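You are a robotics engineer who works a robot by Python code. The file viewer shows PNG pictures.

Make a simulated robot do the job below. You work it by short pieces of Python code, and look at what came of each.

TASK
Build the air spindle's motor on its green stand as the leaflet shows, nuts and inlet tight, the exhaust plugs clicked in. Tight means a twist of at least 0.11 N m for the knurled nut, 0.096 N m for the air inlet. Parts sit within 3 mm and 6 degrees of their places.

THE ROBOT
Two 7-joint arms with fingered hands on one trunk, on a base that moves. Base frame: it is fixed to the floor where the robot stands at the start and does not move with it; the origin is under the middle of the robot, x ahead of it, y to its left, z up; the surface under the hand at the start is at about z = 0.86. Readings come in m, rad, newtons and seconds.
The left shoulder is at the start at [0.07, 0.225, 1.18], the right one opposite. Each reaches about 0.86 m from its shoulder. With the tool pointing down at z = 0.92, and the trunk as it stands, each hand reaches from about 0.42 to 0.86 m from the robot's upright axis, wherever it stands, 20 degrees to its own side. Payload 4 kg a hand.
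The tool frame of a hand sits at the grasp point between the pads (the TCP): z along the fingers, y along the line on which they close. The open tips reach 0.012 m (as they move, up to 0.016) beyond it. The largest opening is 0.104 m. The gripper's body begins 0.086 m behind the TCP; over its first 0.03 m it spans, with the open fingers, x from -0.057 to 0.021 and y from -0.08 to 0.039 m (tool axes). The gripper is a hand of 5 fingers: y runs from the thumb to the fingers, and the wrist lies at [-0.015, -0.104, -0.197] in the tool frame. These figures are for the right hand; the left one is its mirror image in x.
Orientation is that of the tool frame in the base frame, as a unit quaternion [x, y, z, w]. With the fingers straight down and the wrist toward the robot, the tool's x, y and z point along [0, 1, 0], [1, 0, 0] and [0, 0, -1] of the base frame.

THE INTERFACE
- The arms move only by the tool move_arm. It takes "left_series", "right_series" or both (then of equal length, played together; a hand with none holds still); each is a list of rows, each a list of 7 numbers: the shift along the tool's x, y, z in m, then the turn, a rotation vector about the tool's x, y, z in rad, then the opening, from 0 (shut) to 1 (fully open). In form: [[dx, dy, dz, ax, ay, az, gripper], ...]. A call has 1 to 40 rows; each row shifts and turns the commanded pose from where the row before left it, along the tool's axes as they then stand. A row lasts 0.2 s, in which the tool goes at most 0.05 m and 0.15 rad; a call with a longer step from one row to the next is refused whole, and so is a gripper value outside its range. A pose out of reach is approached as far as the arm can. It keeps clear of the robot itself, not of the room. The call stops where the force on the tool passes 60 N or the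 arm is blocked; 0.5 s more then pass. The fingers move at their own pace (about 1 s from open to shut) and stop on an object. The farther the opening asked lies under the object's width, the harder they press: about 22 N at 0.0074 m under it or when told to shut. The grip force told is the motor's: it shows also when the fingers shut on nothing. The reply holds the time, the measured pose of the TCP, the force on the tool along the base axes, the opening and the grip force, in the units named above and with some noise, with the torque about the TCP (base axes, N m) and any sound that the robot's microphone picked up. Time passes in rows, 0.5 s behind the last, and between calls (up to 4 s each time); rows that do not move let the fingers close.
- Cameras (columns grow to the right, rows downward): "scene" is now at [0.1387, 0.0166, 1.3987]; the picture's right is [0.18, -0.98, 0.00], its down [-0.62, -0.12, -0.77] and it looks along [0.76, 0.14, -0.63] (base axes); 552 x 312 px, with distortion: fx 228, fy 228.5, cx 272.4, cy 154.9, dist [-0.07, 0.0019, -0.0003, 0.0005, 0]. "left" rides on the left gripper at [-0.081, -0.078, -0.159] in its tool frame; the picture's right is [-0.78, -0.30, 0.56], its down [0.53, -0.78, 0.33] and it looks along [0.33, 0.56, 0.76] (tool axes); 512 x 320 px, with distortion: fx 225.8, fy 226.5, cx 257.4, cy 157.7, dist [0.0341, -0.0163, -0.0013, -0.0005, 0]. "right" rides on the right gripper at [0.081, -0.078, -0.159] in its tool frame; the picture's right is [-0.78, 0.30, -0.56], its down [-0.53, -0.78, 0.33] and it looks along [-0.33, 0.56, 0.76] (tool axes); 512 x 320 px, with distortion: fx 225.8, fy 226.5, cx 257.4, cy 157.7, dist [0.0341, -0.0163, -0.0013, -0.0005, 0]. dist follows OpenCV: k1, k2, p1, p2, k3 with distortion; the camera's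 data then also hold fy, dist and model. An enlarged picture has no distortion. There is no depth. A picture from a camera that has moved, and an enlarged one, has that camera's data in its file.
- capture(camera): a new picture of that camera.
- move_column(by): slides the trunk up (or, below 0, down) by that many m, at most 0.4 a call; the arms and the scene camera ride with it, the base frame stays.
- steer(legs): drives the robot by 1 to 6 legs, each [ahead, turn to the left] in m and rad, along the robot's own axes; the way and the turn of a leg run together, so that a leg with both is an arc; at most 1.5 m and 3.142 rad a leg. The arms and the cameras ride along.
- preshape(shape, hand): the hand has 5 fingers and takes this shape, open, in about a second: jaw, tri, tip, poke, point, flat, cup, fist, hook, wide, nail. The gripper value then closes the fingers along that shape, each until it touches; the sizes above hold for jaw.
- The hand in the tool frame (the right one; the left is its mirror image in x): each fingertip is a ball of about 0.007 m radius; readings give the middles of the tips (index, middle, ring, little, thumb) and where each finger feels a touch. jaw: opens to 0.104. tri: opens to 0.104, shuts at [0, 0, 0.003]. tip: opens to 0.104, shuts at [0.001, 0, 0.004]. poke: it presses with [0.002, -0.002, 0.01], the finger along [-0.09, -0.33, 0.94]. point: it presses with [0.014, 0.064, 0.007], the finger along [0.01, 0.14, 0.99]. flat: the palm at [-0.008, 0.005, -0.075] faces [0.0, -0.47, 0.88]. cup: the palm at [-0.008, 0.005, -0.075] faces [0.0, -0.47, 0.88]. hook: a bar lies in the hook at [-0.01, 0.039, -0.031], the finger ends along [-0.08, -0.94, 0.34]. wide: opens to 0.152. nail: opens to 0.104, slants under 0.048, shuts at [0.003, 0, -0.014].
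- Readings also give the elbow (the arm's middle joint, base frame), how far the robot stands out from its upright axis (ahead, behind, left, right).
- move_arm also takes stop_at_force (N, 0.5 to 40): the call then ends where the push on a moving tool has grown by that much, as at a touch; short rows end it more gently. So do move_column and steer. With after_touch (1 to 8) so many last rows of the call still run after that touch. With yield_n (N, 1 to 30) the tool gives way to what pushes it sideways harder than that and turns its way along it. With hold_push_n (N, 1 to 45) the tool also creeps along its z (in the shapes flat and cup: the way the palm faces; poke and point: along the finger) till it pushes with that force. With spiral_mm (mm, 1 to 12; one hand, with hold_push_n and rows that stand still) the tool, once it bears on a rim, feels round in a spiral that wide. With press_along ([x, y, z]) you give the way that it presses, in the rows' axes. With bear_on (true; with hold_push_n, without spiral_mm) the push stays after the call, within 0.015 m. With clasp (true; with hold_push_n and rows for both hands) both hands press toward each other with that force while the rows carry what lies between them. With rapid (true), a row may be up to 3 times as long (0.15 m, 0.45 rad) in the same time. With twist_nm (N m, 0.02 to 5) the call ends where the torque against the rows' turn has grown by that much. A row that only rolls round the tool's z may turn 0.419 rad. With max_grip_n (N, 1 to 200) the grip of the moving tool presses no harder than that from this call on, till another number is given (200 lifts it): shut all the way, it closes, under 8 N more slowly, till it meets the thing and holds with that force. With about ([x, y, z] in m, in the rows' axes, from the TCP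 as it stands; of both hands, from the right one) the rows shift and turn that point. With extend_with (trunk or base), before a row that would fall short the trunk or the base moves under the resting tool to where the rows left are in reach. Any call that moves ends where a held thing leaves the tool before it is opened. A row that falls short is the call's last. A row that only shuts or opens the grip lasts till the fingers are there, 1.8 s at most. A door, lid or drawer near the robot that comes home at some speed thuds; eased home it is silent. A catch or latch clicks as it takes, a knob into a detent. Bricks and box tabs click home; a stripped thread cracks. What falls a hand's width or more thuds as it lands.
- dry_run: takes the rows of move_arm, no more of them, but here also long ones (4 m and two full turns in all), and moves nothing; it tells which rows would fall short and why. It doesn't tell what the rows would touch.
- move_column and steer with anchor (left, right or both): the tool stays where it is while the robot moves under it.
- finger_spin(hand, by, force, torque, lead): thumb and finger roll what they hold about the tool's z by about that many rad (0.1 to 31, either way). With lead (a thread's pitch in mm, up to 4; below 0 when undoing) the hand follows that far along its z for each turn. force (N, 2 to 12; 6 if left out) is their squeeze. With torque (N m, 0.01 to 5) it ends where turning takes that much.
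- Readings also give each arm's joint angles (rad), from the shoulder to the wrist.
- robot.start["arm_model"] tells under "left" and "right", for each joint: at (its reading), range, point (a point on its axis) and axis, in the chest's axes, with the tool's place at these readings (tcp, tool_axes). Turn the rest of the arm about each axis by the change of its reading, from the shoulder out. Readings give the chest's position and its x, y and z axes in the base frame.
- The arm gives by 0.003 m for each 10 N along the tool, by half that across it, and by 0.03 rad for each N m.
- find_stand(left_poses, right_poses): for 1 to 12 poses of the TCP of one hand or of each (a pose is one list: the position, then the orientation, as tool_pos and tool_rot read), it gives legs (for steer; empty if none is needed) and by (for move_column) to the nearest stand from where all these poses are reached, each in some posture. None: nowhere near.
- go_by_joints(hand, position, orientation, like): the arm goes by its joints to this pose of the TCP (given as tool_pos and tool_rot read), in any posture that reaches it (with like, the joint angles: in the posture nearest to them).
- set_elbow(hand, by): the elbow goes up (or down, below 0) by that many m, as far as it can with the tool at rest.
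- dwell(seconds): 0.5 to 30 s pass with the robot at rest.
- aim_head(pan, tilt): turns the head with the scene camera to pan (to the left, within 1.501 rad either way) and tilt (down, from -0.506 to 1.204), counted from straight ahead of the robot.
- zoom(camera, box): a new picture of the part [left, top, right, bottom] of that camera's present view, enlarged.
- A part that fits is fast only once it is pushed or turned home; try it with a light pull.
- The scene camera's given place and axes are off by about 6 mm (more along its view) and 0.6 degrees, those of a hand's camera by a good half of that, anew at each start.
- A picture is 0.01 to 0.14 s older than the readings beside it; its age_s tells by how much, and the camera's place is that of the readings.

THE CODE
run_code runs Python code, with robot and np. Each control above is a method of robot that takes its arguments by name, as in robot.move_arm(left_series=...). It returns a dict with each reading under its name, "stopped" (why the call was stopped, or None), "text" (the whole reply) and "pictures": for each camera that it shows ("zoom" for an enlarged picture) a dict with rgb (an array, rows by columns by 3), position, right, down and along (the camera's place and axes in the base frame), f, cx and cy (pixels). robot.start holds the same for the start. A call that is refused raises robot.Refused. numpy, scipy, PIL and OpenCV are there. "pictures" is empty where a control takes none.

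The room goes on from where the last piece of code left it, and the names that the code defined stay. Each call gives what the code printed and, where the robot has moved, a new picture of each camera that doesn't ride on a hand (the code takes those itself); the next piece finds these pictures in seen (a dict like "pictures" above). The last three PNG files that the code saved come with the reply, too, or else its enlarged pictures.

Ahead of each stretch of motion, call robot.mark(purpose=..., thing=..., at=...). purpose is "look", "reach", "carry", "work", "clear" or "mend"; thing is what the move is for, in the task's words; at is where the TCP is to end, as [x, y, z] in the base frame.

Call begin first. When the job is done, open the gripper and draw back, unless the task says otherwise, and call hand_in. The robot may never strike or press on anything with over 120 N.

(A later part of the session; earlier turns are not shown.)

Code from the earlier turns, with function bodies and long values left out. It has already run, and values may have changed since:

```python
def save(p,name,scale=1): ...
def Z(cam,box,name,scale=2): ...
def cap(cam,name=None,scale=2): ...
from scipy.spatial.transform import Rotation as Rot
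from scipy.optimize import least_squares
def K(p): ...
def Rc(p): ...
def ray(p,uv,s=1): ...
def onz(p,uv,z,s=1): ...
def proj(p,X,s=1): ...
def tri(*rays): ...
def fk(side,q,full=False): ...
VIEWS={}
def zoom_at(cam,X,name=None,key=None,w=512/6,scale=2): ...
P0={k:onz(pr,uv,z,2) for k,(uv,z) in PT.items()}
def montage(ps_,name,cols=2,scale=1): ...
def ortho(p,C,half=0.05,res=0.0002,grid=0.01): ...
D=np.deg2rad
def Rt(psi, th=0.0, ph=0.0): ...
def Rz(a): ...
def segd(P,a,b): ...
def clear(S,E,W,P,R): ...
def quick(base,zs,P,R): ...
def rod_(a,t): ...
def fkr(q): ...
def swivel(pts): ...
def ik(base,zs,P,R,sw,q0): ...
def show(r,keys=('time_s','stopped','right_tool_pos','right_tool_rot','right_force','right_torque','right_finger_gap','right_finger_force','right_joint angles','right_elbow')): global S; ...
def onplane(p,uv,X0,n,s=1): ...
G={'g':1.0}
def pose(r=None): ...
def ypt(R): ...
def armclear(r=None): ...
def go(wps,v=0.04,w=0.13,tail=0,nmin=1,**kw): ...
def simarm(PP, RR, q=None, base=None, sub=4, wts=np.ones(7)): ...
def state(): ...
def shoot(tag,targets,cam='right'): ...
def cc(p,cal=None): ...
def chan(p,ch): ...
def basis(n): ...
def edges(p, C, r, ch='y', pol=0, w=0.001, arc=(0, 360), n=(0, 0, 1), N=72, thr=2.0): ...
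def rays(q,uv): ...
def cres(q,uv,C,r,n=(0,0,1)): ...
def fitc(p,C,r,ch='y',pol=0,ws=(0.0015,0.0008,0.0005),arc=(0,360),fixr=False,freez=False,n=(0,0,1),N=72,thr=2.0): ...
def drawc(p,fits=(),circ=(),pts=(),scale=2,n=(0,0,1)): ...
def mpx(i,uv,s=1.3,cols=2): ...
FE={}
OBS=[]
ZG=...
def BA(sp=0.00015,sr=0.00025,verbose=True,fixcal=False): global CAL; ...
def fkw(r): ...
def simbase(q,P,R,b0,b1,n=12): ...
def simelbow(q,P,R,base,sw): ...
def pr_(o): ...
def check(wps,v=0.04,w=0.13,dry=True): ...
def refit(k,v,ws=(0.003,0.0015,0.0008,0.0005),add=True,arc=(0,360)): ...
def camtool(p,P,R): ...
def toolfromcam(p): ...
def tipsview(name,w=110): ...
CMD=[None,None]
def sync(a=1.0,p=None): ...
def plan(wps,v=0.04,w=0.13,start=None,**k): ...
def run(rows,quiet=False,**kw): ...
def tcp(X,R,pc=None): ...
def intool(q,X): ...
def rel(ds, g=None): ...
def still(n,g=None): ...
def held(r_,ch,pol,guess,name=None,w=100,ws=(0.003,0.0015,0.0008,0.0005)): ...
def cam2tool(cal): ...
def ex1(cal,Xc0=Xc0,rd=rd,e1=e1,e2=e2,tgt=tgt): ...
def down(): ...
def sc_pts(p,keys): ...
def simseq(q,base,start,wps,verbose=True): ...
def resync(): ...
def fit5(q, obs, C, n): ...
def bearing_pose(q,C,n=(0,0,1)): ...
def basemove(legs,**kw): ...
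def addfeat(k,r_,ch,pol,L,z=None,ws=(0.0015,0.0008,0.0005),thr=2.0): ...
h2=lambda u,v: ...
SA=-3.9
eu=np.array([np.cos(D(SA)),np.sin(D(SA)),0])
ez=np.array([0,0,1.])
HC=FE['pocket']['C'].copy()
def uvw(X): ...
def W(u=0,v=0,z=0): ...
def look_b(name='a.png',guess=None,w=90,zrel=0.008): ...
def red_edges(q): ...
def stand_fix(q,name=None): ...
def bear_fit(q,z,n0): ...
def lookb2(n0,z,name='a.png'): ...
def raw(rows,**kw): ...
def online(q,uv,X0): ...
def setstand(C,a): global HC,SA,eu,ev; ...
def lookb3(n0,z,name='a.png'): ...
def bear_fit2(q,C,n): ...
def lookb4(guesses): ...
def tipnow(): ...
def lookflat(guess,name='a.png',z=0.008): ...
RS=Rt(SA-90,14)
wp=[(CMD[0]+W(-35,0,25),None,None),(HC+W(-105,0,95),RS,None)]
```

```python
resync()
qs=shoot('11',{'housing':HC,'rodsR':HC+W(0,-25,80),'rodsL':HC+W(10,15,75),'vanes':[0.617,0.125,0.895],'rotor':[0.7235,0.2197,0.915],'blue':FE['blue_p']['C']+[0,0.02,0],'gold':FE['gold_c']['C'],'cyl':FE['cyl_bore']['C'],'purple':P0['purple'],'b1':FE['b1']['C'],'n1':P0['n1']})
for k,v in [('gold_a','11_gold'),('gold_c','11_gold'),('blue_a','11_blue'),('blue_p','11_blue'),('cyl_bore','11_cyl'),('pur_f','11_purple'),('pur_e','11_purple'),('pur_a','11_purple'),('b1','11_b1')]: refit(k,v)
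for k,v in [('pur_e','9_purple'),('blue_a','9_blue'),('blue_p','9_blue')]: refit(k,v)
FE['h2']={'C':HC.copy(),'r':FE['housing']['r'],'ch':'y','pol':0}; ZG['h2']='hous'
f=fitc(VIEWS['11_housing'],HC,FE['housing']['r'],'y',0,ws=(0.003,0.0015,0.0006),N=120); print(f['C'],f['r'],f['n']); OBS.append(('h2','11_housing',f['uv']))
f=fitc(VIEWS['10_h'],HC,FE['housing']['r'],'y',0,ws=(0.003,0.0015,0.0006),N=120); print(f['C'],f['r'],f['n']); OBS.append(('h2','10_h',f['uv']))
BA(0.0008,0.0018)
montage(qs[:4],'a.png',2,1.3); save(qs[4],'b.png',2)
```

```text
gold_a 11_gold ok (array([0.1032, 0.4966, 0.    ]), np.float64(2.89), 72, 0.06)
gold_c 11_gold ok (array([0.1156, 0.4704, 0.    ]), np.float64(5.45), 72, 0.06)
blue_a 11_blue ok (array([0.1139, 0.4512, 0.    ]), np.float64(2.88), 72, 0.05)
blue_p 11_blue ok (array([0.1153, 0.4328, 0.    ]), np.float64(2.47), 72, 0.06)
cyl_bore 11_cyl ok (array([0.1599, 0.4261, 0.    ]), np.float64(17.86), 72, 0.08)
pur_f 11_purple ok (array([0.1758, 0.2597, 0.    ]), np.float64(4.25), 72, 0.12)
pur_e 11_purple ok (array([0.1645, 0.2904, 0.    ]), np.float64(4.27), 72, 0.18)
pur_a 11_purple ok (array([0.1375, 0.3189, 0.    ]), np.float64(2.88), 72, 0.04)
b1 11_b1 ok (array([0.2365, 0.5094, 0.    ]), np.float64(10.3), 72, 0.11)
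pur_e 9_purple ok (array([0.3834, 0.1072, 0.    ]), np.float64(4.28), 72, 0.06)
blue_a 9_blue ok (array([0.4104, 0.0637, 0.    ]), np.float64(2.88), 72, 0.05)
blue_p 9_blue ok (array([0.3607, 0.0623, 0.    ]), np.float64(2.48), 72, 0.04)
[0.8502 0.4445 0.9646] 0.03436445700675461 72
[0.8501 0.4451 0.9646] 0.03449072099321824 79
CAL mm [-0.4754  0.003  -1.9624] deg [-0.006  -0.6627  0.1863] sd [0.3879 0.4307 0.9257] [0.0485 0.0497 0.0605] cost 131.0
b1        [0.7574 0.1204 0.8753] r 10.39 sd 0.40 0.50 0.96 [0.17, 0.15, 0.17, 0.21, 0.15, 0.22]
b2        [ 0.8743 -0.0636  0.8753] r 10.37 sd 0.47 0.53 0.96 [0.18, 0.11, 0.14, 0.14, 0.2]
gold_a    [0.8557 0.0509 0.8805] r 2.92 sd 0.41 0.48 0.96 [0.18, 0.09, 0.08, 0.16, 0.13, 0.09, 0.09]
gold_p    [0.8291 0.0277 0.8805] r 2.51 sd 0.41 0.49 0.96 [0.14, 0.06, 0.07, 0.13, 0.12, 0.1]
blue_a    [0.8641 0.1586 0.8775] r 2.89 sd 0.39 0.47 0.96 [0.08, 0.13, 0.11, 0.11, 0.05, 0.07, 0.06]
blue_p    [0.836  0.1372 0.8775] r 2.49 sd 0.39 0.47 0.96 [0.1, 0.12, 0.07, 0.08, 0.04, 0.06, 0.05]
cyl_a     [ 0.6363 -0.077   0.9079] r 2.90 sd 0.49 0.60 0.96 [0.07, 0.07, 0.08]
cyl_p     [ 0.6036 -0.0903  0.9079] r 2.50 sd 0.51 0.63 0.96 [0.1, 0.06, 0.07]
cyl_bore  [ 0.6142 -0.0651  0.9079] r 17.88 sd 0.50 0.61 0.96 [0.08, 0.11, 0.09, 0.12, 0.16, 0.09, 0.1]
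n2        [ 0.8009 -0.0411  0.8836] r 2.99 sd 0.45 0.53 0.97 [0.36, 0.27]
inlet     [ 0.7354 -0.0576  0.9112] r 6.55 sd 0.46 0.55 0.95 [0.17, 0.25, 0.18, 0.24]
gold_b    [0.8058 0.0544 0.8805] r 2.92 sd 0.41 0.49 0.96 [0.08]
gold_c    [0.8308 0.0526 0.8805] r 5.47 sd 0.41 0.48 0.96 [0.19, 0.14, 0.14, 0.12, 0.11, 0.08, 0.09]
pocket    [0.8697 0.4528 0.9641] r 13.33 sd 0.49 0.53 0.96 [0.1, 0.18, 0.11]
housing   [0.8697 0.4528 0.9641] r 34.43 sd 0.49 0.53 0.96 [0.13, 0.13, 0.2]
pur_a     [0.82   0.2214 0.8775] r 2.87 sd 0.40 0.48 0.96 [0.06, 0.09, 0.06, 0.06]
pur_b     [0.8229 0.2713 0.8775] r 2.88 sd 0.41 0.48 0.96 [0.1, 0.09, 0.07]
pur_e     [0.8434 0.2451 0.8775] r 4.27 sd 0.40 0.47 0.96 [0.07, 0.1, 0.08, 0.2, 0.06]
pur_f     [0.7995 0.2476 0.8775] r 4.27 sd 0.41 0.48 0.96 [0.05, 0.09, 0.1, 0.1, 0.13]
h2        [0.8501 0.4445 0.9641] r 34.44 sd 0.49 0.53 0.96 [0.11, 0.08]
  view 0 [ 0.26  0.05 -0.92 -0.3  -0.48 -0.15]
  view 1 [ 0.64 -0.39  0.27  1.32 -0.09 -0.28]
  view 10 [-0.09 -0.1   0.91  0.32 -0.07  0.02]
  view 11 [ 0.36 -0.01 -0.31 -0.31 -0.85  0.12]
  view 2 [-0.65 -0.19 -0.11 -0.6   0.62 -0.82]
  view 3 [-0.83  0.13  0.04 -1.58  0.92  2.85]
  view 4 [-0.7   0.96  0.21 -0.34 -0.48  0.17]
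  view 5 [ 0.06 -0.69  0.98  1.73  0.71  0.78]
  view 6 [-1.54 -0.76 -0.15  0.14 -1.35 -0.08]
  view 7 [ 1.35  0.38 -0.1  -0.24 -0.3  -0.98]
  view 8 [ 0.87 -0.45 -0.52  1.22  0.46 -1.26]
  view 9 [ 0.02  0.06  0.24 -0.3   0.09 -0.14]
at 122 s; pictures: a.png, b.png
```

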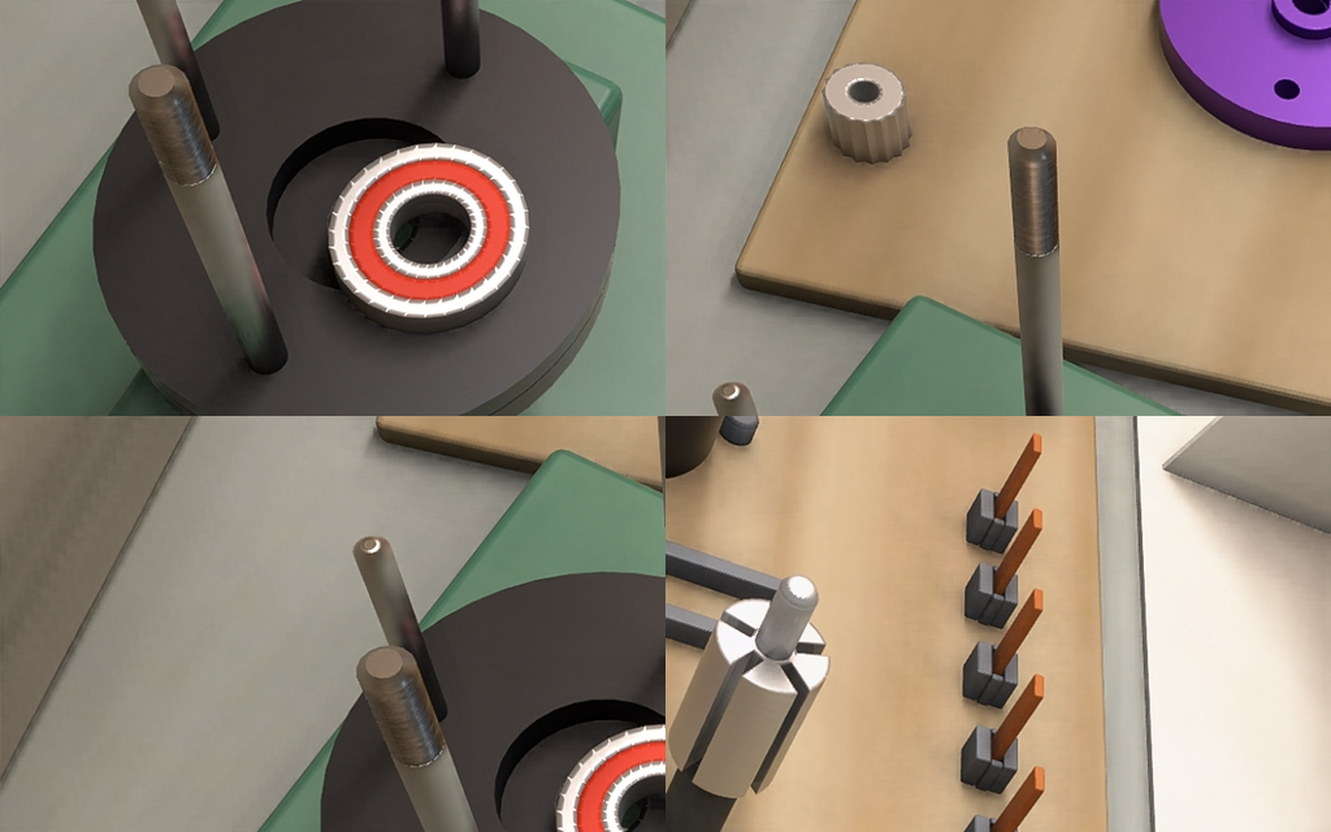

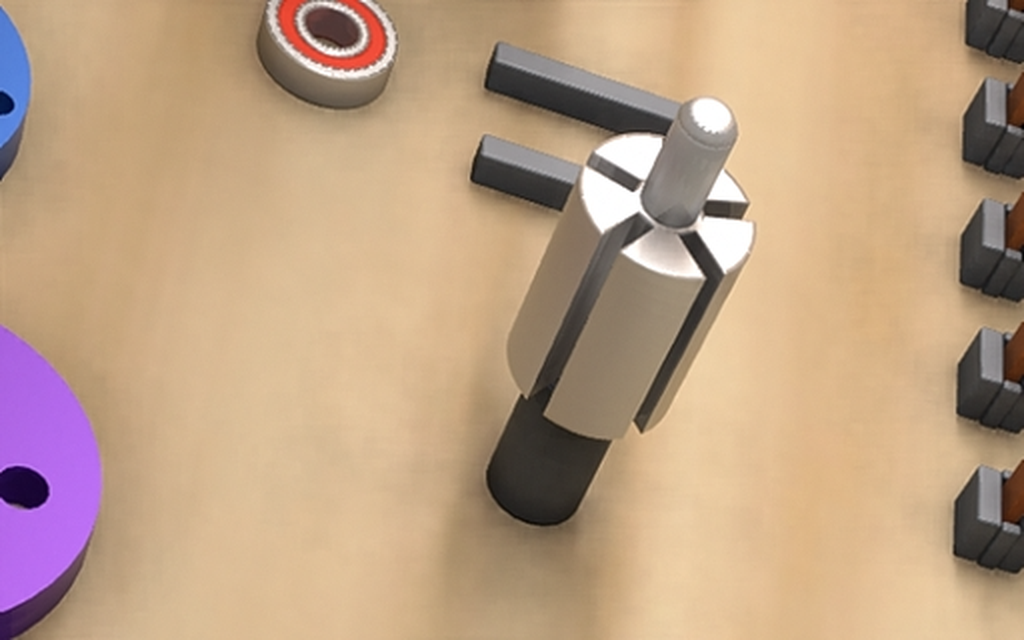

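```python
setstand(FE['h2']['C'],SA)
PK=np.array([0.003,-0.001,-0.015])
robot.mark(purpose='work',thing='bearing',at=[float(x) for x in tcp(HC+W(-13,0,13),RS,PK)])
wp=[(tcp(HC+W(-65,2,62),RS,PK),RS,0.0),(tcp(HC+W(-38,2.3,30),RS,PK),RS,0.0)]
check(wp,v=0.02,dry=False); r=go(wp,v=0.02,tail=2,max_grip_n=10); print(r['right_fingertips'])
bc,t=lookflat((-10.9,2.3))
```

```text
rows 7 min clr 0.105 max err 0.0000 max elbow z 1.31
   q [ 1.25  0.79 -1.62  0.65 -1.92  1.75 -0.29] sw 11 clr 0.105 err 0.0000 elbow [0.58 0.37 1.27]
time_s 124.0 | stopped None | right_tool_pos [0.8162, 0.4572, 0.9768] | right_force [-0.8, -0.3, -0.1] | right_torque [0.06, -0.02, 0.02] | right_finger_gap 0.0293 | right_finger_force 0.0 | right_joint angles [1.267, 0.785, -1.703, 0.648, -1.862, 1.717, -0.281] | 
  >> right_mean force: [-0.04, -0.33, 0.18]
  >> right joints allow a turn about the tool's z of: [0.349, -2.793]
  >> stops so far: 1
  meas-cmd mm [ 1.3  0.2 -2.1] deg [ 0.1  -0.31  0.4 ] ypt [-107.25, 14.26, 0.19] swivel,clear (15.5, 0.111)
[[0.0026, 0.0161, -0.0144], [-0.0091, -0.0035, -0.0477], [-0.0257, -0.0066, -0.0548], [-0.0356, -0.0095, -0.0612], [0.0022, -0.0284, -0.0151]]
stand [0.8509 0.444  0.9641] 153 tip [-36.3269   1.658   28.7398] 
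 flat fit [-10.9488   2.2088   8.    ] 83 0.17 free fit [-10.8377   2.5006   8.7242] n [-0.0009 -0.0033  1.    ] 0.24
at 125 s; pictures: scene, a.png
```

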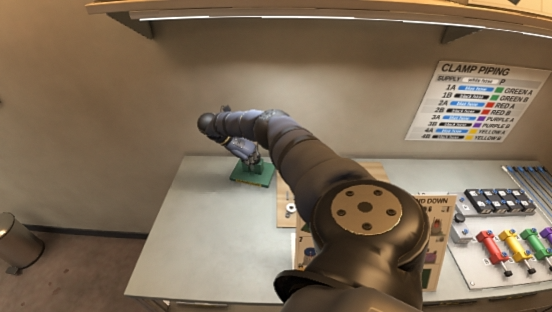

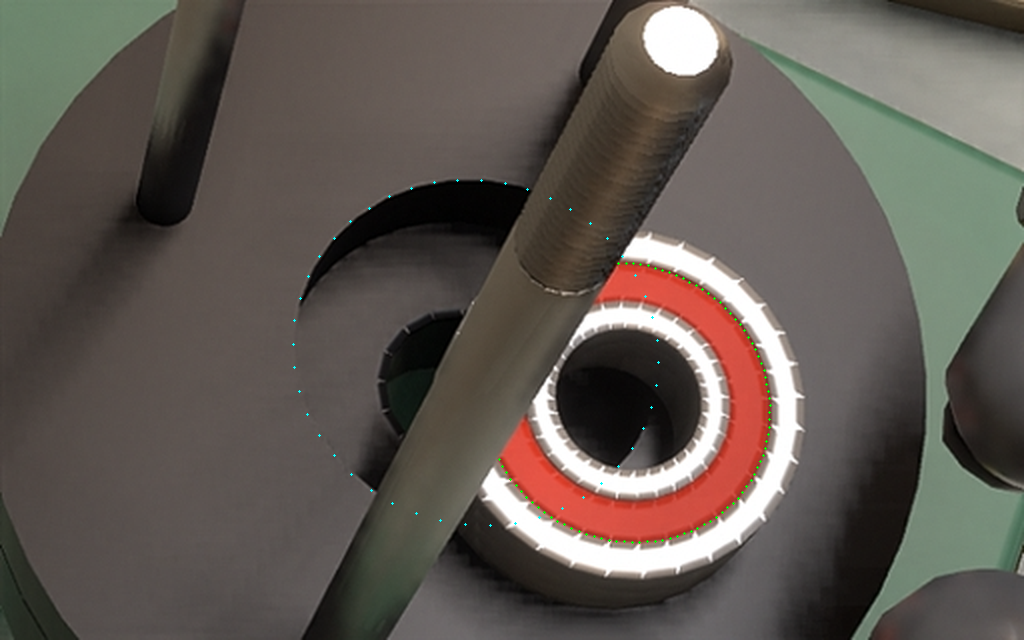

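```python
d=np.array([-23.3,2.2,20.5])-t
r=run(rel([W(*(d*[0.3,0.3,0.2])),W(*(d*[0.4,0.4,0.4])),W(*(d*[0.3,0.3,0.4]))],0.0)+still(2,0.0)); print(r['right_fingertips'])
bc,t=lookflat((-10.9,2.3),'b.png')
if S['right_finger_gap']<0.003:
    d=np.array([-23.3,2.2,0])-t
    r=run(rel([W(d[0],d[1],-1.5)]+[W(0,0,-0.7)]*11,0.0),stop_at_force=2.5); print(r['right_fingertips'])
    bc,t=lookflat((-10.9,2.3))
```

```text
time_s 126.9 | stopped None | right_tool_pos [0.8279, 0.4542, 0.9683] | right_force [-0.5, 0.6, -0.1] | right_torque [0.02, 0.01, -0.02] | right_finger_gap 0.0001 | right_finger_force 10.0 | right_joint angles [1.244, 0.712, -1.705, 0.473, -1.864, 1.676, -0.375] | 
  >> right_mean force: [0.4, 0.34, 0.22]
  >> right joints allow a turn about the tool's z of: [0.0, -2.793]
  >> stops so far: 1
  meas-cmd mm [-0.1  0.6 -1.6] deg [ 0.07 -0.2   0.26] ypt [-107.25, 14.26, 0.19] swivel,clear (16.6, 0.109)
[[0.0085, 0.0009, -0.015], [-0.0075, -0.0034, -0.0528], [-0.025, -0.0064, -0.0616], [-0.0363, -0.0085, -0.0656], [0.0021, -0.0071, -0.0153]]
stand [0.8494 0.4445 0.9641] 95 tip [-23.5103   3.0779  20.1673] 
 flat fit [-10.8467   2.2746   8.    ] 57 0.26 free fit [-10.7853   2.5478   8.691 ] n [0.0047 0.0062 1.    ] 0.49
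time_s 128.7 | stopped stopped in row 6 (right hand): the force on the tool changed by as much as was asked; the commanded pose now lies on the row's line, as far along as the tool got | right_tool_pos [0.8285, 0.4542, 0.9653] | right_force [0.3, -1.1, 0.3] | right_torque [-0.03, 0.04, 0.02] | right_finger_gap 0.0001 | right_finger_force 9.7 | right_joint angles [1.237, 0.705, -1.705, 0.459, -1.862, 1.667, -0.379] | 
  >> right joints allow a turn about the tool's z of: [0.0, -2.793]
  >> stops so far: 1
  >> stopped in row 6 (right hand): the force on the tool changed by as much as was asked; the commanded pose now lies on the row's line, as far along as the tool got
  meas-cmd mm [0.6 1.5 4.6] deg [ 0.07 -0.2   0.26] ypt [-107.25, 14.26, 0.19] swivel,clear (16.8, 0.107)
[[0.006, 0.003, -0.0141], [-0.0081, -0.0033, -0.0589], [-0.0252, -0.0047, -0.0661], [-0.0371, -0.0066, -0.0705], [0.0015, -0.0071, -0.0162]]
stand [0.8503 0.4443 0.9641] 94 tip [-23.4288   2.6199  17.3359] 
 flat fit [-10.4662   2.5919   8.    ] 63 0.28 free fit [-10.4156   2.8396   8.5837] n [-0.0005  0.0023  1.    ] 0.37
at 129 s; pictures: scene, b.png, a.png
```

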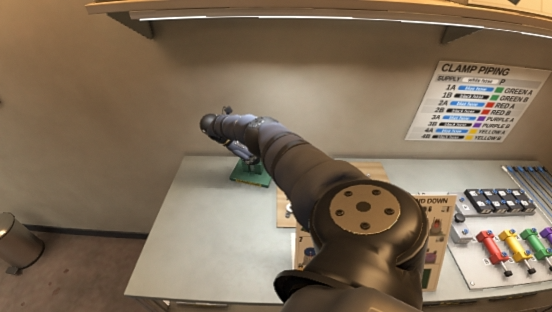

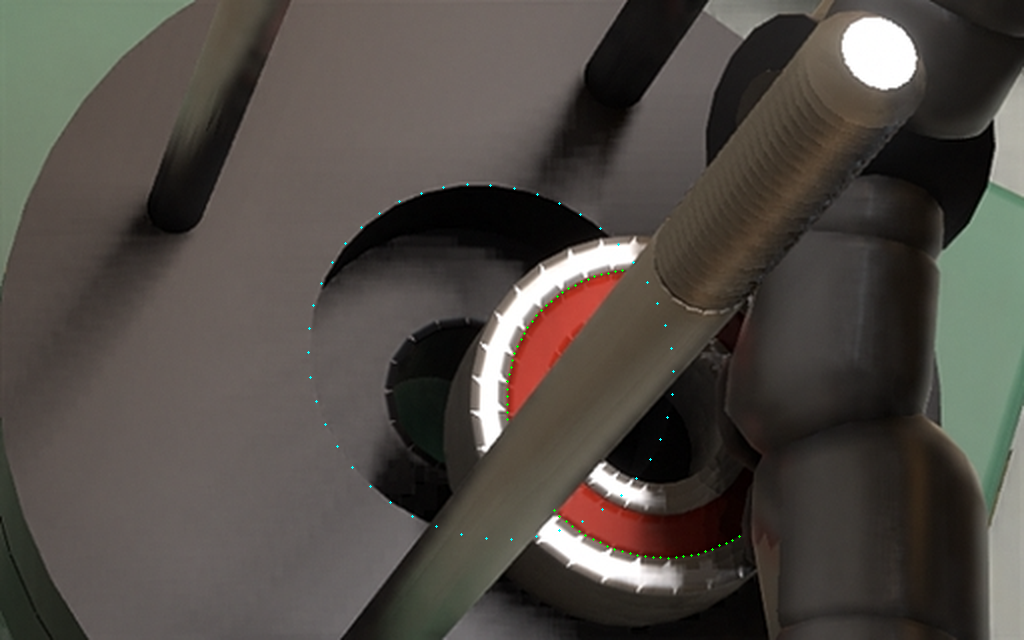

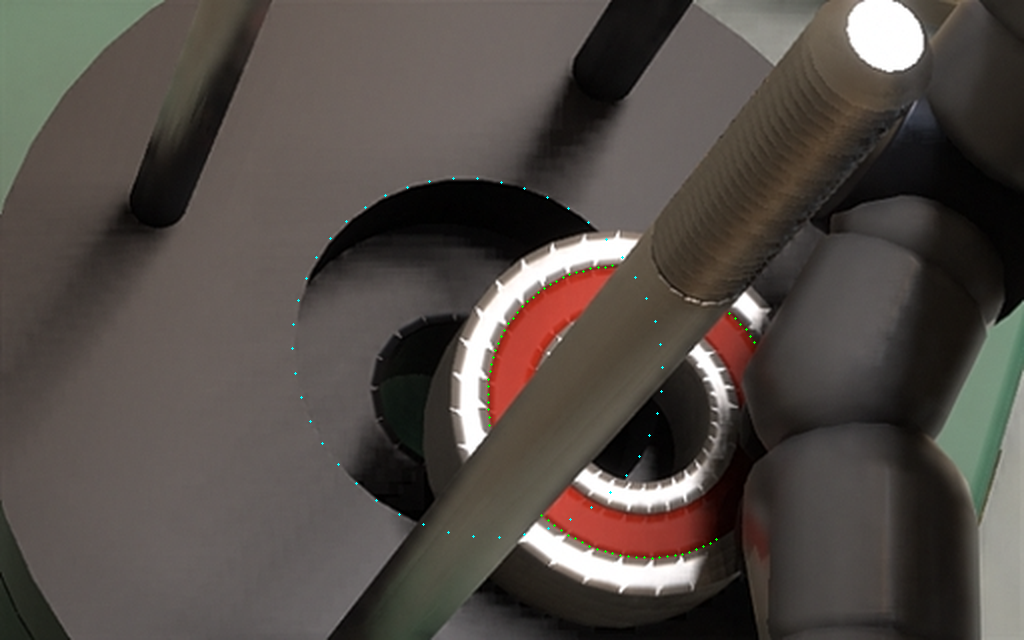

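```python
r=run(rel([W(0,0,-0.5)]*4,0.0)+still(3,0.0),max_grip_n=4); print(r['right_fingertips'])
bc,t=lookflat((-10.5,2.5),'b.png')
```

```text
time_s 130.2 | stopped None | right_tool_pos [0.8284, 0.4546, 0.9663] | right_force [-0.6, 0.1, 3.0] | right_torque [-0.02, 0.01, -0.01] | right_finger_gap 0.0001 | right_finger_force 3.8 | right_joint angles [1.237, 0.71, -1.705, 0.469, -1.862, 1.669, -0.374] | 
  >> right_mean force: [-0.25, 0.42, 2.28]
  >> right joints allow a turn about the tool's z of: [0.0, -2.793]
  >> stops so far: 1
  meas-cmd mm [0.5 1.9 3. ] deg [ 0.07 -0.2   0.26] ypt [-107.25, 14.26, 0.19] swivel,clear (16.8, 0.107)
[[0.0051, 0.0025, -0.014], [-0.0085, -0.0026, -0.0565], [-0.0244, -0.005, -0.0631], [-0.0368, -0.0067, -0.0688], [0.0018, -0.0075, -0.0152]]
stand [0.8502 0.4456 0.9641] 84 tip [-23.8874   1.0832  15.5626] 
 flat fit [-9.8635  2.4358  8.    ] 58 0.22 free fit [-9.9639  2.0421  7.0051] n [-0.0098  0.0016  1.    ] 0.37
at 130 s; pictures: scene, b.png
```

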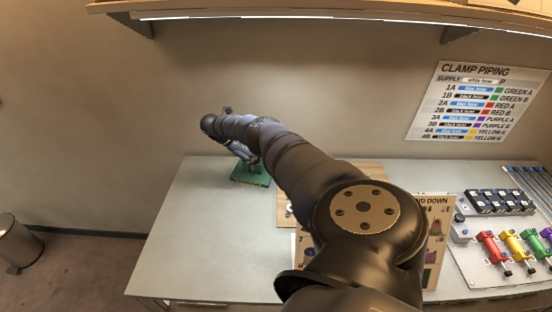

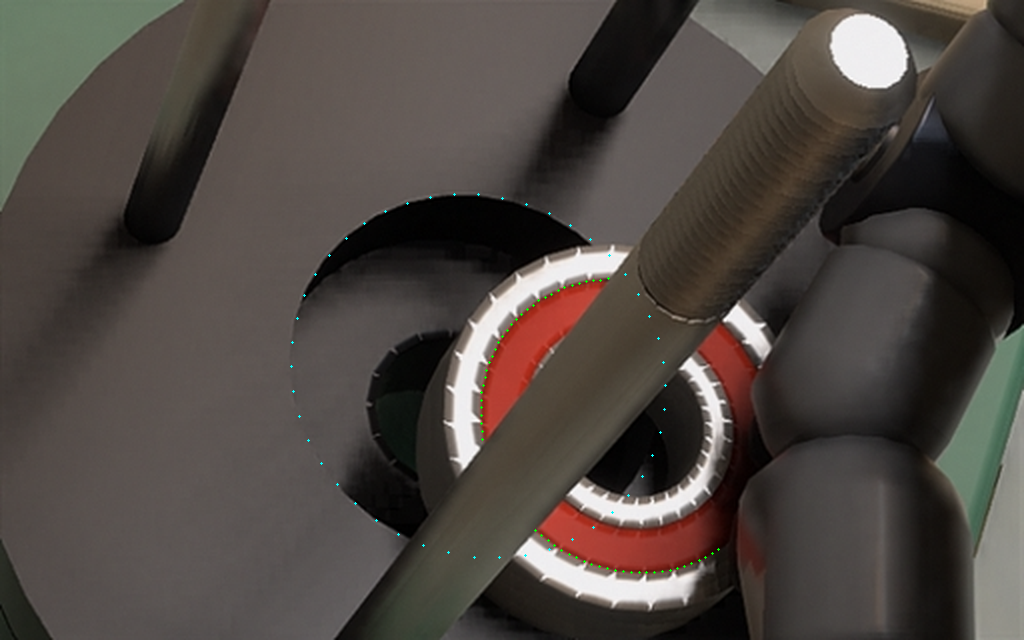

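```python
print(robot.dry_run(right_series=rel([W(11.5,-2.4,-4)],0.0))['text'].split('\n')[0])
r=run(rel([W(1.0,-0.6,0),W(1.5,-0.7,0),W(1.5,-0.6,0),W(1.3,-0.4,0),W(0.8,-0.1,0)],0.0)+still(2,0.0),stop_at_force=6); print(r['right_fingertips'])
bc,t=lookflat((-4,0),'b.png')
```

```text
every row is in reach
time_s 131.8 | stopped None | right_tool_pos [0.8334, 0.449, 0.9658] | right_force [0.0, -0.2, 4.1] | right_torque [0.0, -0.01, -0.01] | right_finger_gap 0.0001 | right_finger_force 3.7 | right_joint angles [1.232, 0.689, -1.705, 0.403, -1.862, 1.653, -0.415] | 
  >> right_mean force: [-0.56, 0.26, 3.88]
  >> right joints allow a turn about the tool's z of: [0.0, -2.793]
  >> stops so far: 1
  meas-cmd mm [0.4 0.4 2.5] deg [ 0.07 -0.2   0.26] ypt [-107.25, 14.26, 0.19] swivel,clear (17.2, 0.107)
[[0.0051, 0.0025, -0.014], [-0.0086, -0.0041, -0.0552], [-0.0244, -0.005, -0.0631], [-0.0363, -0.0058, -0.068], [0.0018, -0.0075, -0.0152]]
stand [0.8492 0.4452 0.9641] 107 tip [-17.3128  -0.8085  16.5136] 
 flat fit [-3.4141 -0.0672  8.    ] 70 0.37 free fit [-3.3372  0.2899  8.7058] n [-0.0189 -0.0124  0.9997] 0.22
at 132 s; pictures: scene, b.png
```

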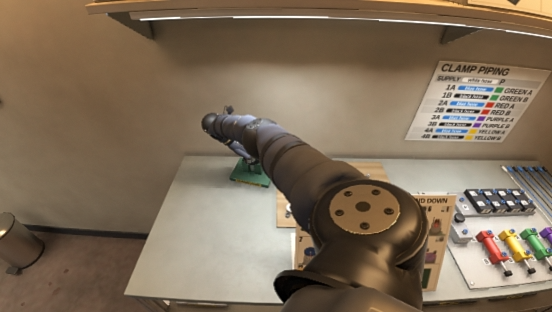

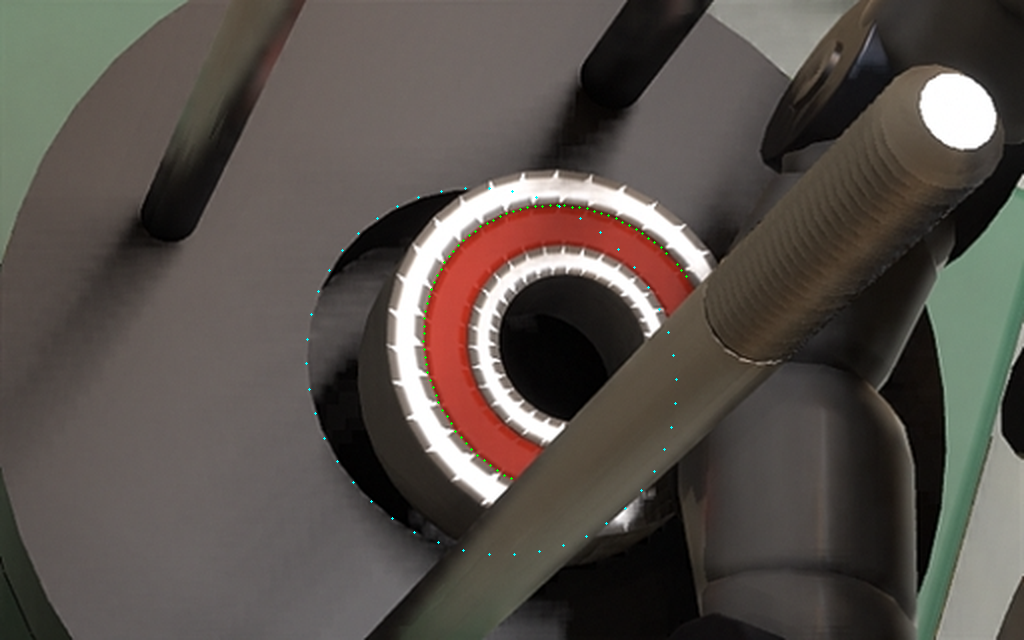

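```python
r=run(rel([W(0.9,0,0),W(0.9,0,0),W(0.7,0,0),W(0.5,0,0),W(0.4,0,0)],0.0)+still(2,0.0)); print(r['right_fingertips'])
b=lookb4([(W(0,0,0),ez),(W(0,0,7),ez),(W(1.5,0,4.5),ez+0.38*eu)])
```

```text
time_s 133.3 | stopped None | right_tool_pos [0.8355, 0.4487, 0.9662] | right_force [-0.8, 0.1, 2.4] | right_torque [-0.01, 0.03, 0.0] | right_finger_gap 0.0001 | right_finger_force 4.3 | right_joint angles [1.23, 0.675, -1.705, 0.367, -1.862, 1.648, -0.436] | 
  >> right_mean force: [-0.86, 0.37, 2.82]
  >> right joints allow a turn about the tool's z of: [0.0, -2.793]
  >> stops so far: 1
  meas-cmd mm [-0.7  1.1  2.9] deg [ 0.07 -0.2   0.26] ypt [-107.25, 14.26, 0.19] swivel,clear (17.3, 0.107)
[[0.0051, 0.0025, -0.014], [-0.0086, -0.0041, -0.0552], [-0.0244, -0.005, -0.0631], [-0.0363, -0.0058, -0.068], [0.0018, -0.0075, -0.0152]]
stand [0.8507 0.4441 0.9641] 105 tip [-14.6089  -0.4859  17.4523]
  bearing [-0.4455 -1.9852 -3.2231] [-0.0708 -0.0292  0.9971] 1.09 tilt 4.4
  bearing [-0.7699  0.2538  8.6037] [ 0.0068 -0.0021  1.    ] 0.22 tilt 0.4
  bearing [ 1.7455  3.0007 13.1901] [0.5747 0.062  0.816 ] 1.23 tilt 35.3
at 133 s; pictures: scene, a.png
```

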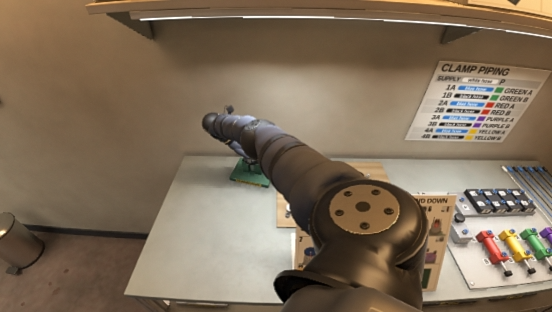

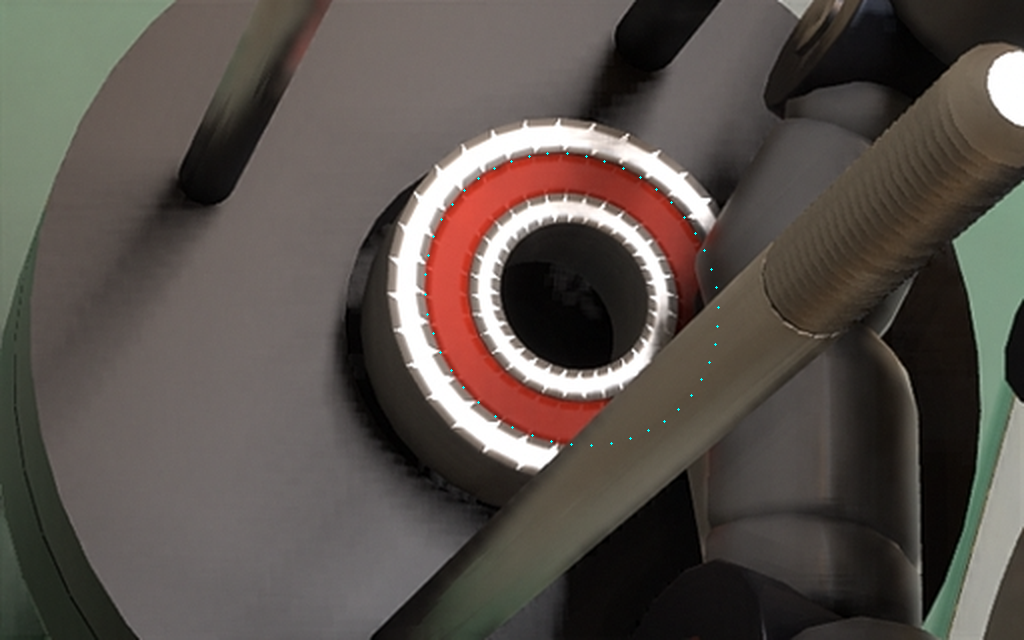

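```python
r=run(rel([W(0.4,0,0),W(0.3,0,0),W(0.3,0,0)],0.0)+still(3,0.0)); print(r['right_fingertips'])
b=lookb4([(W(0,0,0),ez),(W(0,0,7),ez),(W(0.5,0,4),ez+0.1*eu),(W(1.5,0,4.5),ez+0.38*eu)])
```

```text
time_s 134.6 | stopped None | right_tool_pos [0.838, 0.4473, 0.9646] | right_force [1.0, 0.2, 0.2] | right_torque [0.0, 0.0, -0.02] | right_finger_gap 0.0001 | right_finger_force 3.9 | right_joint angles [1.227, 0.66, -1.705, 0.332, -1.862, 1.641, -0.454] | 
  >> right_mean force: [0.11, -0.16, -0.23]
  >> right joints allow a turn about the tool's z of: [0.0, -2.793]
  >> stops so far: 1
  meas-cmd mm [0.8 0.  1.3] deg [ 0.07 -0.2   0.26] ypt [-107.25, 14.26, 0.19] swivel,clear (17.4, 0.108)
[[0.0051, 0.0025, -0.014], [-0.0086, -0.0041, -0.0552], [-0.0249, -0.0061, -0.0621], [-0.0363, -0.0058, -0.068], [0.0024, -0.0077, -0.0147]]
stand [0.8508 0.4443 0.9641] 101 tip [-12.8012  -0.5961  15.1261]
  bearing [-0.138   0.3472 -0.7393] [-0.0008  0.0003  1.    ] 0.36 tilt 0.1
  bearing [0.0012 0.3348 6.6425] [0.37   0.3845 0.8457] 1.38 tilt 32.3
  bearing [ 0.9961 -0.4317  1.4161] [0.5189 0.1225 0.846 ] 1.14 tilt 32.2
  bearing [1.2199 0.7666 3.6711] [0.5861 0.0867 0.8056] 1.08 tilt 36.3
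at 135 s; pictures: scene, a.png
```

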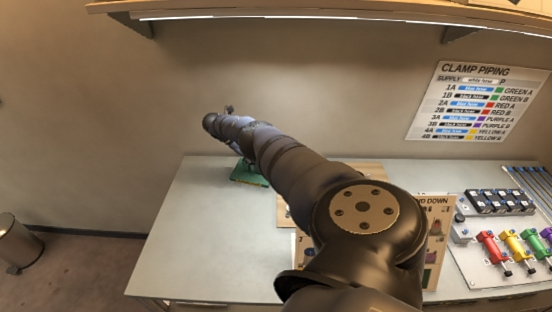

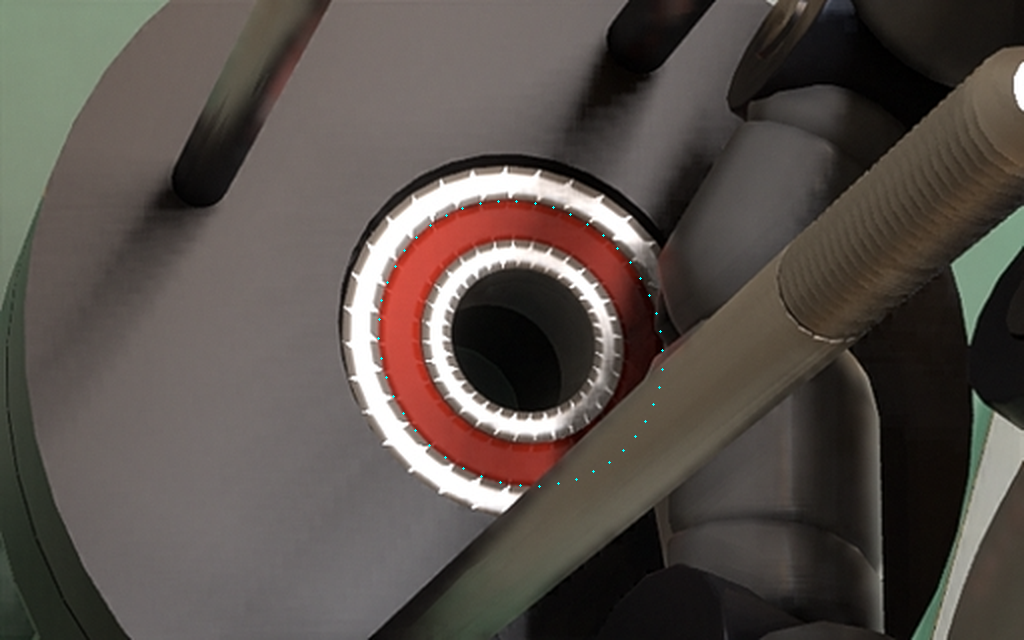

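```python
def ang(v): return float(np.rad2deg(np.arctan2(v[1],v[0])))
GC=FE['gold_c']['C'].copy(); ga=ang(FE['gold_a']['C']-FE['gold_b']['C'])-90; print('gold pin dir',ga,ang(FE['gold_p']['C']-GC),'turn',SA-ga)
v_=cc(VIEWS['11_rodsR']); a=onz(v_,mpx(1,(1032,138)),HC[2]+0.0951); v_=cc(VIEWS['11_rodsL']); b=onz(v_,mpx(2,(386,663)),HC[2]+0.0951); c=onz(v_,mpx(2,(370,545)),HC[2]+0.0527)
print(a,b,np.linalg.norm(a-b),ang(b-a)-90,ang(c-(a+b)/2),(a+b)/2)
setstand(HC,ang(b-a)-90)
PSI=SA+45; RG=Rt(PSI-(SA-ga))
resync()
wp=[(CMD[0]+W(-22,0,12),None,None),(CMD[0]+W(-75,-25,75),Rt(-90,8),None),([0.775,0.25,1.085],Rt(-65,0),None)]
oo=check(wp)
oo=check(wp+[(GC+[-0.01,0.02,0.12],RG,None),(GC,RG,None)],dry=False)
for o in oo[6:]: pr_(o)
```

```text
gold pin dir -93.98125666976225 -93.97632878191793 turn 76.33238516774284
[0.8424 0.4208 1.0592] [0.8573 0.4682 1.0592] 0.049709983018221715 -17.448215627254598 -17.733039681120594 [0.8499 0.4445 1.0592]
rows 11 min clr 0.108 max err 0.0000 max elbow z 1.35
   q [ 1.5   1.69 -1.73  1.69 -2.13  1.7  -0.98] sw 10 clr 0.167 err 0.0000 elbow [0.54 0.1  1.35]
   dry: every row is in reach
rows 18 min clr 0.109 max err 0.0000 max elbow z 1.36
   q [ 1.23  1.48 -2.53  1.01 -1.86  0.46 -1.13] sw 72 clr 0.112 err 0.0000 elbow [0.56 0.14 1.33]
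   q [ 1.48  1.45 -1.73  1.6  -2.03  1.82 -0.66] sw 10 clr 0.162 err 0.0000 elbow [0.58 0.17 1.35]
   q [ 1.49  1.58 -1.73  1.66 -2.09  1.77 -0.82] sw 9 clr 0.165 err 0.0000 elbow [0.56 0.13 1.35]
   q [ 1.49  1.69 -1.72  1.69 -2.13  1.7  -0.98] sw 10 clr 0.167 err 0.0000 elbow [0.54 0.1  1.35]
   q [ 1.48  1.78 -1.73  1.69 -2.16  1.61 -1.08] sw 11 clr 0.165 err 0.0000 elbow [0.52 0.07 1.36]
   q [ 1.46  1.85 -1.77  1.65 -2.19  1.48 -1.19] sw 14 clr 0.160 err 0.0000 elbow [0.5  0.06 1.36]
   q [ 1.44  1.89 -1.82  1.58 -2.2   1.32 -1.28] sw 17 clr 0.154 err 0.0000 elbow [0.49 0.05 1.36]
   q [ 1.43  1.91 -1.89  1.49 -2.19  1.16 -1.36] sw 22 clr 0.146 err 0.0000 elbow [0.49 0.04 1.36]
   q [ 1.42  1.89 -1.98  1.41 -2.18  1.02 -1.4 ] sw 27 clr 0.138 err 0.0000 elbow [0.49 0.04 1.36]
   q [ 1.42  1.85 -2.08  1.33 -2.15  0.9  -1.38] sw 33 clr 0.131 err 0.0000 elbow [0.5  0.05 1.36]
   q [ 1.41  1.75 -2.24  1.22 -2.1   0.76 -1.31] sw 43 clr 0.123 err 0.0000 elbow [0.52 0.08 1.35]
   q [ 1.33  1.59 -2.45  1.09 -1.97  0.57 -1.19] sw 61 clr 0.116 err 0.0000 elbow [0.55 0.12 1.34]
   q [ 1.23  1.48 -2.53  1.01 -1.86  0.46 -1.13] sw 72 clr 0.112 err 0.0000 elbow [0.56 0.14 1.33]
at 135 s; pictures: scene
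```

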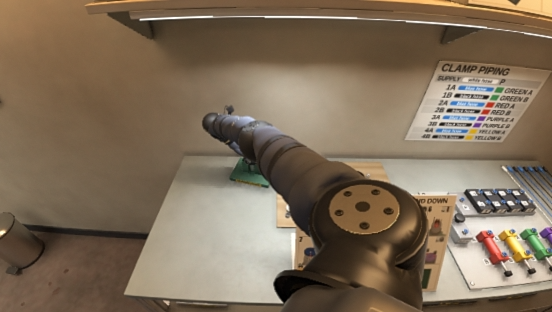

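```python
robot.mark(purpose='reach',thing='gold plate',at=[float(x) for x in GC])
r=go(wp)
def shape(s):
    r=show(robot.preshape(shape=s,hand='right'),keys=('time_s','stopped','right_tool_pos','right_force','right_finger_gap')); G['g']=1.0; print(r['right_fingertips']); return r
shape('tri')
wp=[(GC+[-0.015,0.04,0.12],RG,0.082),(GC+[0,0,0.045],RG,0.078)]
check(wp,dry=False); r=go(wp,tail=1,max_grip_n=200); print(r['right_fingertips'])
p=cap('right','a.png')
q=zoom_at('right',GC,'b.png',w=130)
```

```text
time_s 137.3 | stopped None | right_tool_pos [0.7736, 0.2505, 1.0855] | right_force [-0.4, -0.1, -0.2] | right_torque [-0.01, 0.0, 0.01] | right_finger_gap 0.0001 | right_finger_force 4.4 | right_joint angles [1.45, 1.691, -1.684, 1.688, -2.121, 1.702, -0.981] | 
  >> right joints allow a turn about the tool's z of: [4.363, -1.571]
  >> stops so far: 1
  meas-cmd mm [-1.4  0.5  0.5] deg [-0.16  0.2  -0.18] ypt [-65.18, -0.25, -0.06] swivel,clear (9.9, 0.169)
time_s 138.2 | stopped None | right_tool_pos [0.7735, 0.2505, 1.0854] | right_force [0.6, -0.9, -0.4] | right_finger_gap 0.0966 | 
  >> stops so far: 1
[[0.0081, 0.0551, 0.0043], [-0.0089, 0.0546, 0.004], [-0.0259, -0.0068, -0.057], [-0.0373, -0.0075, -0.0636], [0.0006, -0.0585, 0.0023]]
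rows 8 min clr 0.122 max err 0.0000 max elbow z 1.36
   q [ 1.3   1.67 -2.28  1.14 -2.02  0.65 -1.26] sw 52 clr 0.122 err 0.0000 elbow [0.54 0.1  1.35]
time_s 140.6 | stopped None | right_tool_pos [0.8308, 0.0532, 0.9285] | right_force [0.9, -0.2, -0.6] | right_torque [0.0, 0.05, 0.0] | right_finger_gap 0.0677 | right_finger_force 0.0 | right_joint angles [1.274, 1.682, -2.236, 1.157, -2.033, 0.672, -1.269] | 
  >> right joints allow a turn about the tool's z of: [1.047, -1.571]
  >> stops so far: 1
  meas-cmd mm [0.  0.6 3. ] deg [-0.21 -0.08  0.2 ] ypt [-48.78, -0.08, -0.21] swivel,clear (51.1, 0.121)
[[0.0087, 0.0476, 0.0058], [-0.0096, 0.0377, 0.0032], [-0.0251, -0.0066, -0.0578], [-0.0366, -0.0083, -0.0638], [0.0001, -0.0316, 0.0039]]
at 141 s; pictures: scene, a.png, b.png
```

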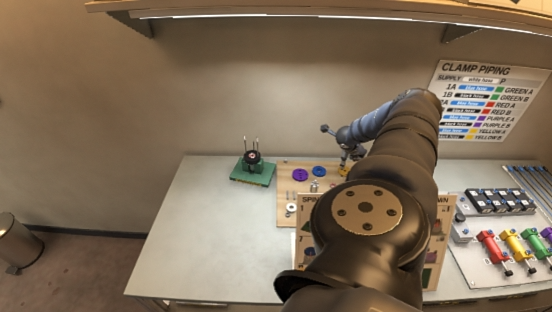

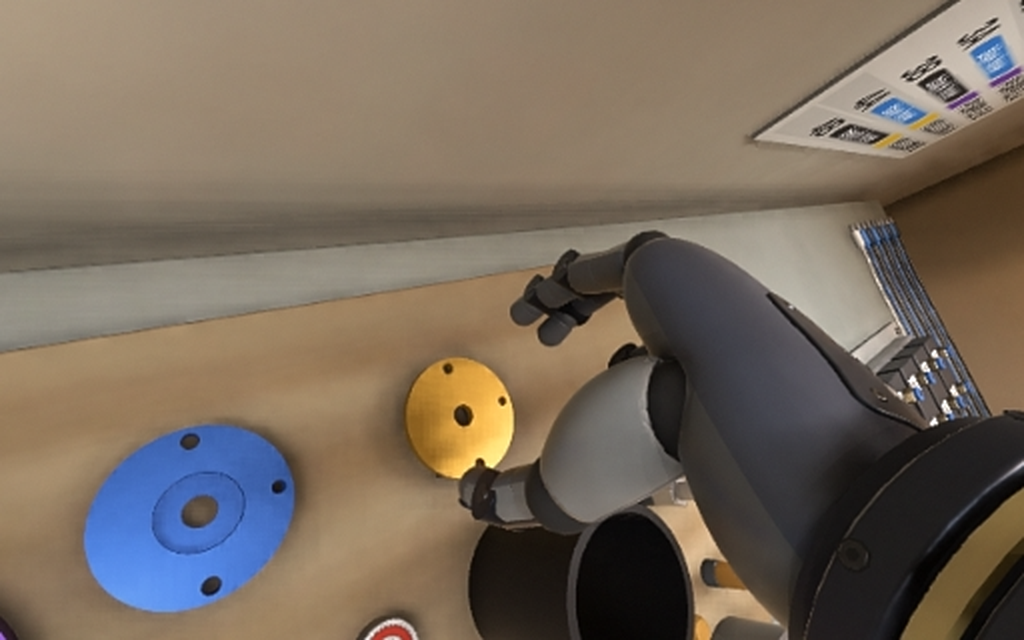

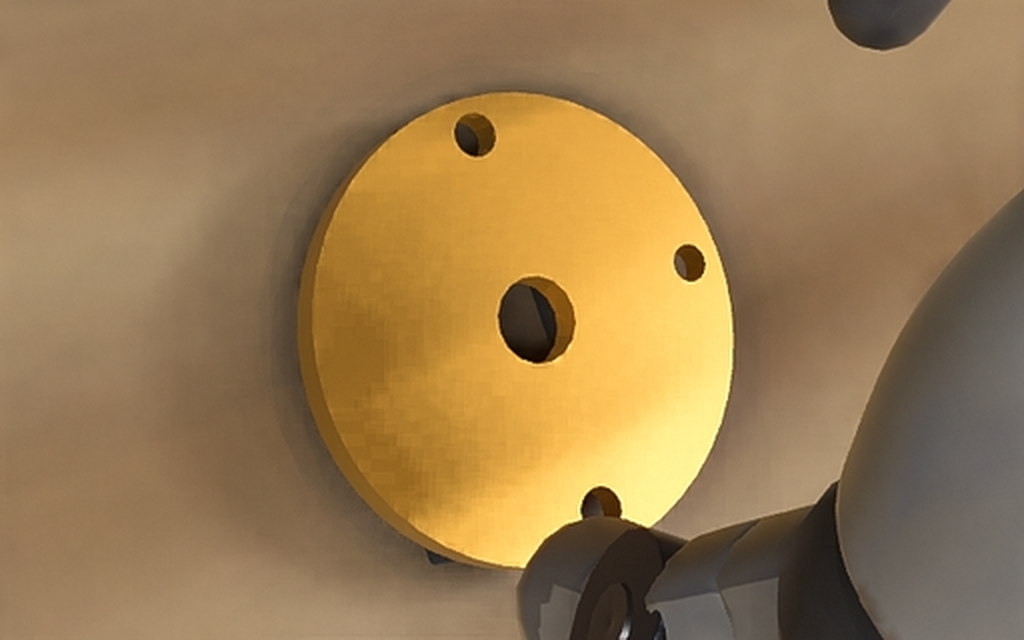

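```python
r=run(still(2,0.082)); print(r['right_fingertips'])
def disc(q,C,pin,R=0.0305,ch='y',holes=None,pol=1,n=(0,0,1),free=True,ws=(0.0025,0.0012,0.0006),tilt=False):
    # rigid hole pattern: list of (radius from centre, angle from pin direction, hole radius, height)
    holes=holes or [(0.025,90,0.0029,0),(0.025,-90,0.0029,0),(0.025,0,0.0025,0),(0,0,0.00547,0)]
    qq=cc(q); C=np.array(C,float); n=np.array(n,float)/np.linalg.norm(n)
    def geo(C,pin,n):
        Rm=Rot.align_vectors([n],[ez])[0].as_matrix() if abs(n[2])<1-1e-12 else np.eye(3)
        return [(C+Rm@np.array([h[0]*np.cos(D(pin+h[1])),h[0]*np.sin(D(pin+h[1])),h[3]]),h[2]) for h in holes]
    for w in ws:
        ob=[edges(q,c,r_,(h[4] if len(h)>4 else ch),(h[5] if len(h)>5 else pol),min(w,r_*0.8),n=n,N=48 if r_<0.01 else 96) for (c,r_),h in zip(geo(C,pin,n),holes)]
        def un(x):
            nn=n+np.array([x[4],x[5],0])*30; return C+np.array([x[0],x[1],x[2] if free else 0]),pin+x[3]*2000,nn/np.linalg.norm(nn)
        def f(x):
            c_,p_,n_=un(x); out=[cres(qq,uv,c,r_,n_) for uv,(c,r_) in zip(ob,geo(c_,p_,n_)) if len(uv)]
            return np.concatenate(out+[x[2:3]*1e-2,x[4:6]*(1e-2 if tilt else 1e7)])
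        s=least_squares(f,np.zeros(6),x_scale=1e-3,loss='cauchy',f_scale=0.5); C,pin,n=un(s.x)
    res=[cres(qq,uv,c,r_,n) if len(uv) else np.zeros(0) for uv,(c,r_) in zip(ob,geo(C,pin,n))]
    return {'C':C,'pin':pin,'n':n,'cnt':[int((np.abs(r_)<0.8).sum()) for r_ in res],'uv':np.vstack([uv[np.abs(r_)<0.8] for uv,r_ in zip(ob,res) if len(uv)]),'geo':geo(C,pin,n)}
q=zoom_at('right',GC,w=110); g=disc(q,GC,ga); Pq,Rq=toolfromcam(q)
fo=fitc(q,g['C'],0.030,'o',-1,ws=(0.002,0.001,0.0005),arc=(-130,60)); print('outer',fo['C']-g['C'],fo['r'],fo['n'])
print(g['C'],g['pin'],g['cnt'],'in tool',Rq.T@(g['C']-Pq),Pq,ypt(Rq))
fb=fitc(q,g['C']-0.004*ez,fo['r'],'o',-1,ws=(0.0012,0.0005),arc=(60,160),freez=True); print('bottom edge',fb['C']-g['C'],fb['n'])
save({'rgb':drawc(q,[g,fo,fb])},'a.png')
```

```text
time_s 141.5 | stopped None | right_tool_pos [0.8312, 0.0534, 0.9284] | right_force [0.1, 0.1, 0.3] | right_torque [-0.01, 0.01, 0.0] | right_finger_gap 0.0812 | right_finger_force 0.2 | right_joint angles [1.274, 1.682, -2.236, 1.159, -2.033, 0.674, -1.267] | 
  >> right_mean force: [-0.16, -0.24, -0.2]
  >> right joints allow a turn about the tool's z of: [1.047, -1.571]
  >> stops so far: 1
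  meas-cmd mm [0.4 0.6 1.8] deg [-0.18  0.06  0.13] ypt [-48.78, -0.19, -0.17] swivel,clear (51.1, 0.121)
[[0.0078, 0.0482, 0.0039], [-0.0093, 0.0475, 0.0038], [-0.0243, -0.0063, -0.0546], [-0.0356, -0.0087, -0.0621], [0.0, -0.0481, 0.0023]]
outer [-0.0001  0.      0.    ] 0.030049878852489678 68
[0.8307 0.0526 0.8801] -93.85636815811952 [48, 48, 48, 48] in tool [0.0005 0.0007 0.0474] [0.83   0.053  0.9274] (np.float64(-48.91), np.float64(-0.24), np.float64(-0.18))
bottom edge [-0.0001 -0.0008 -0.0068] 68
at 142 s; pictures: scene, a.png
```

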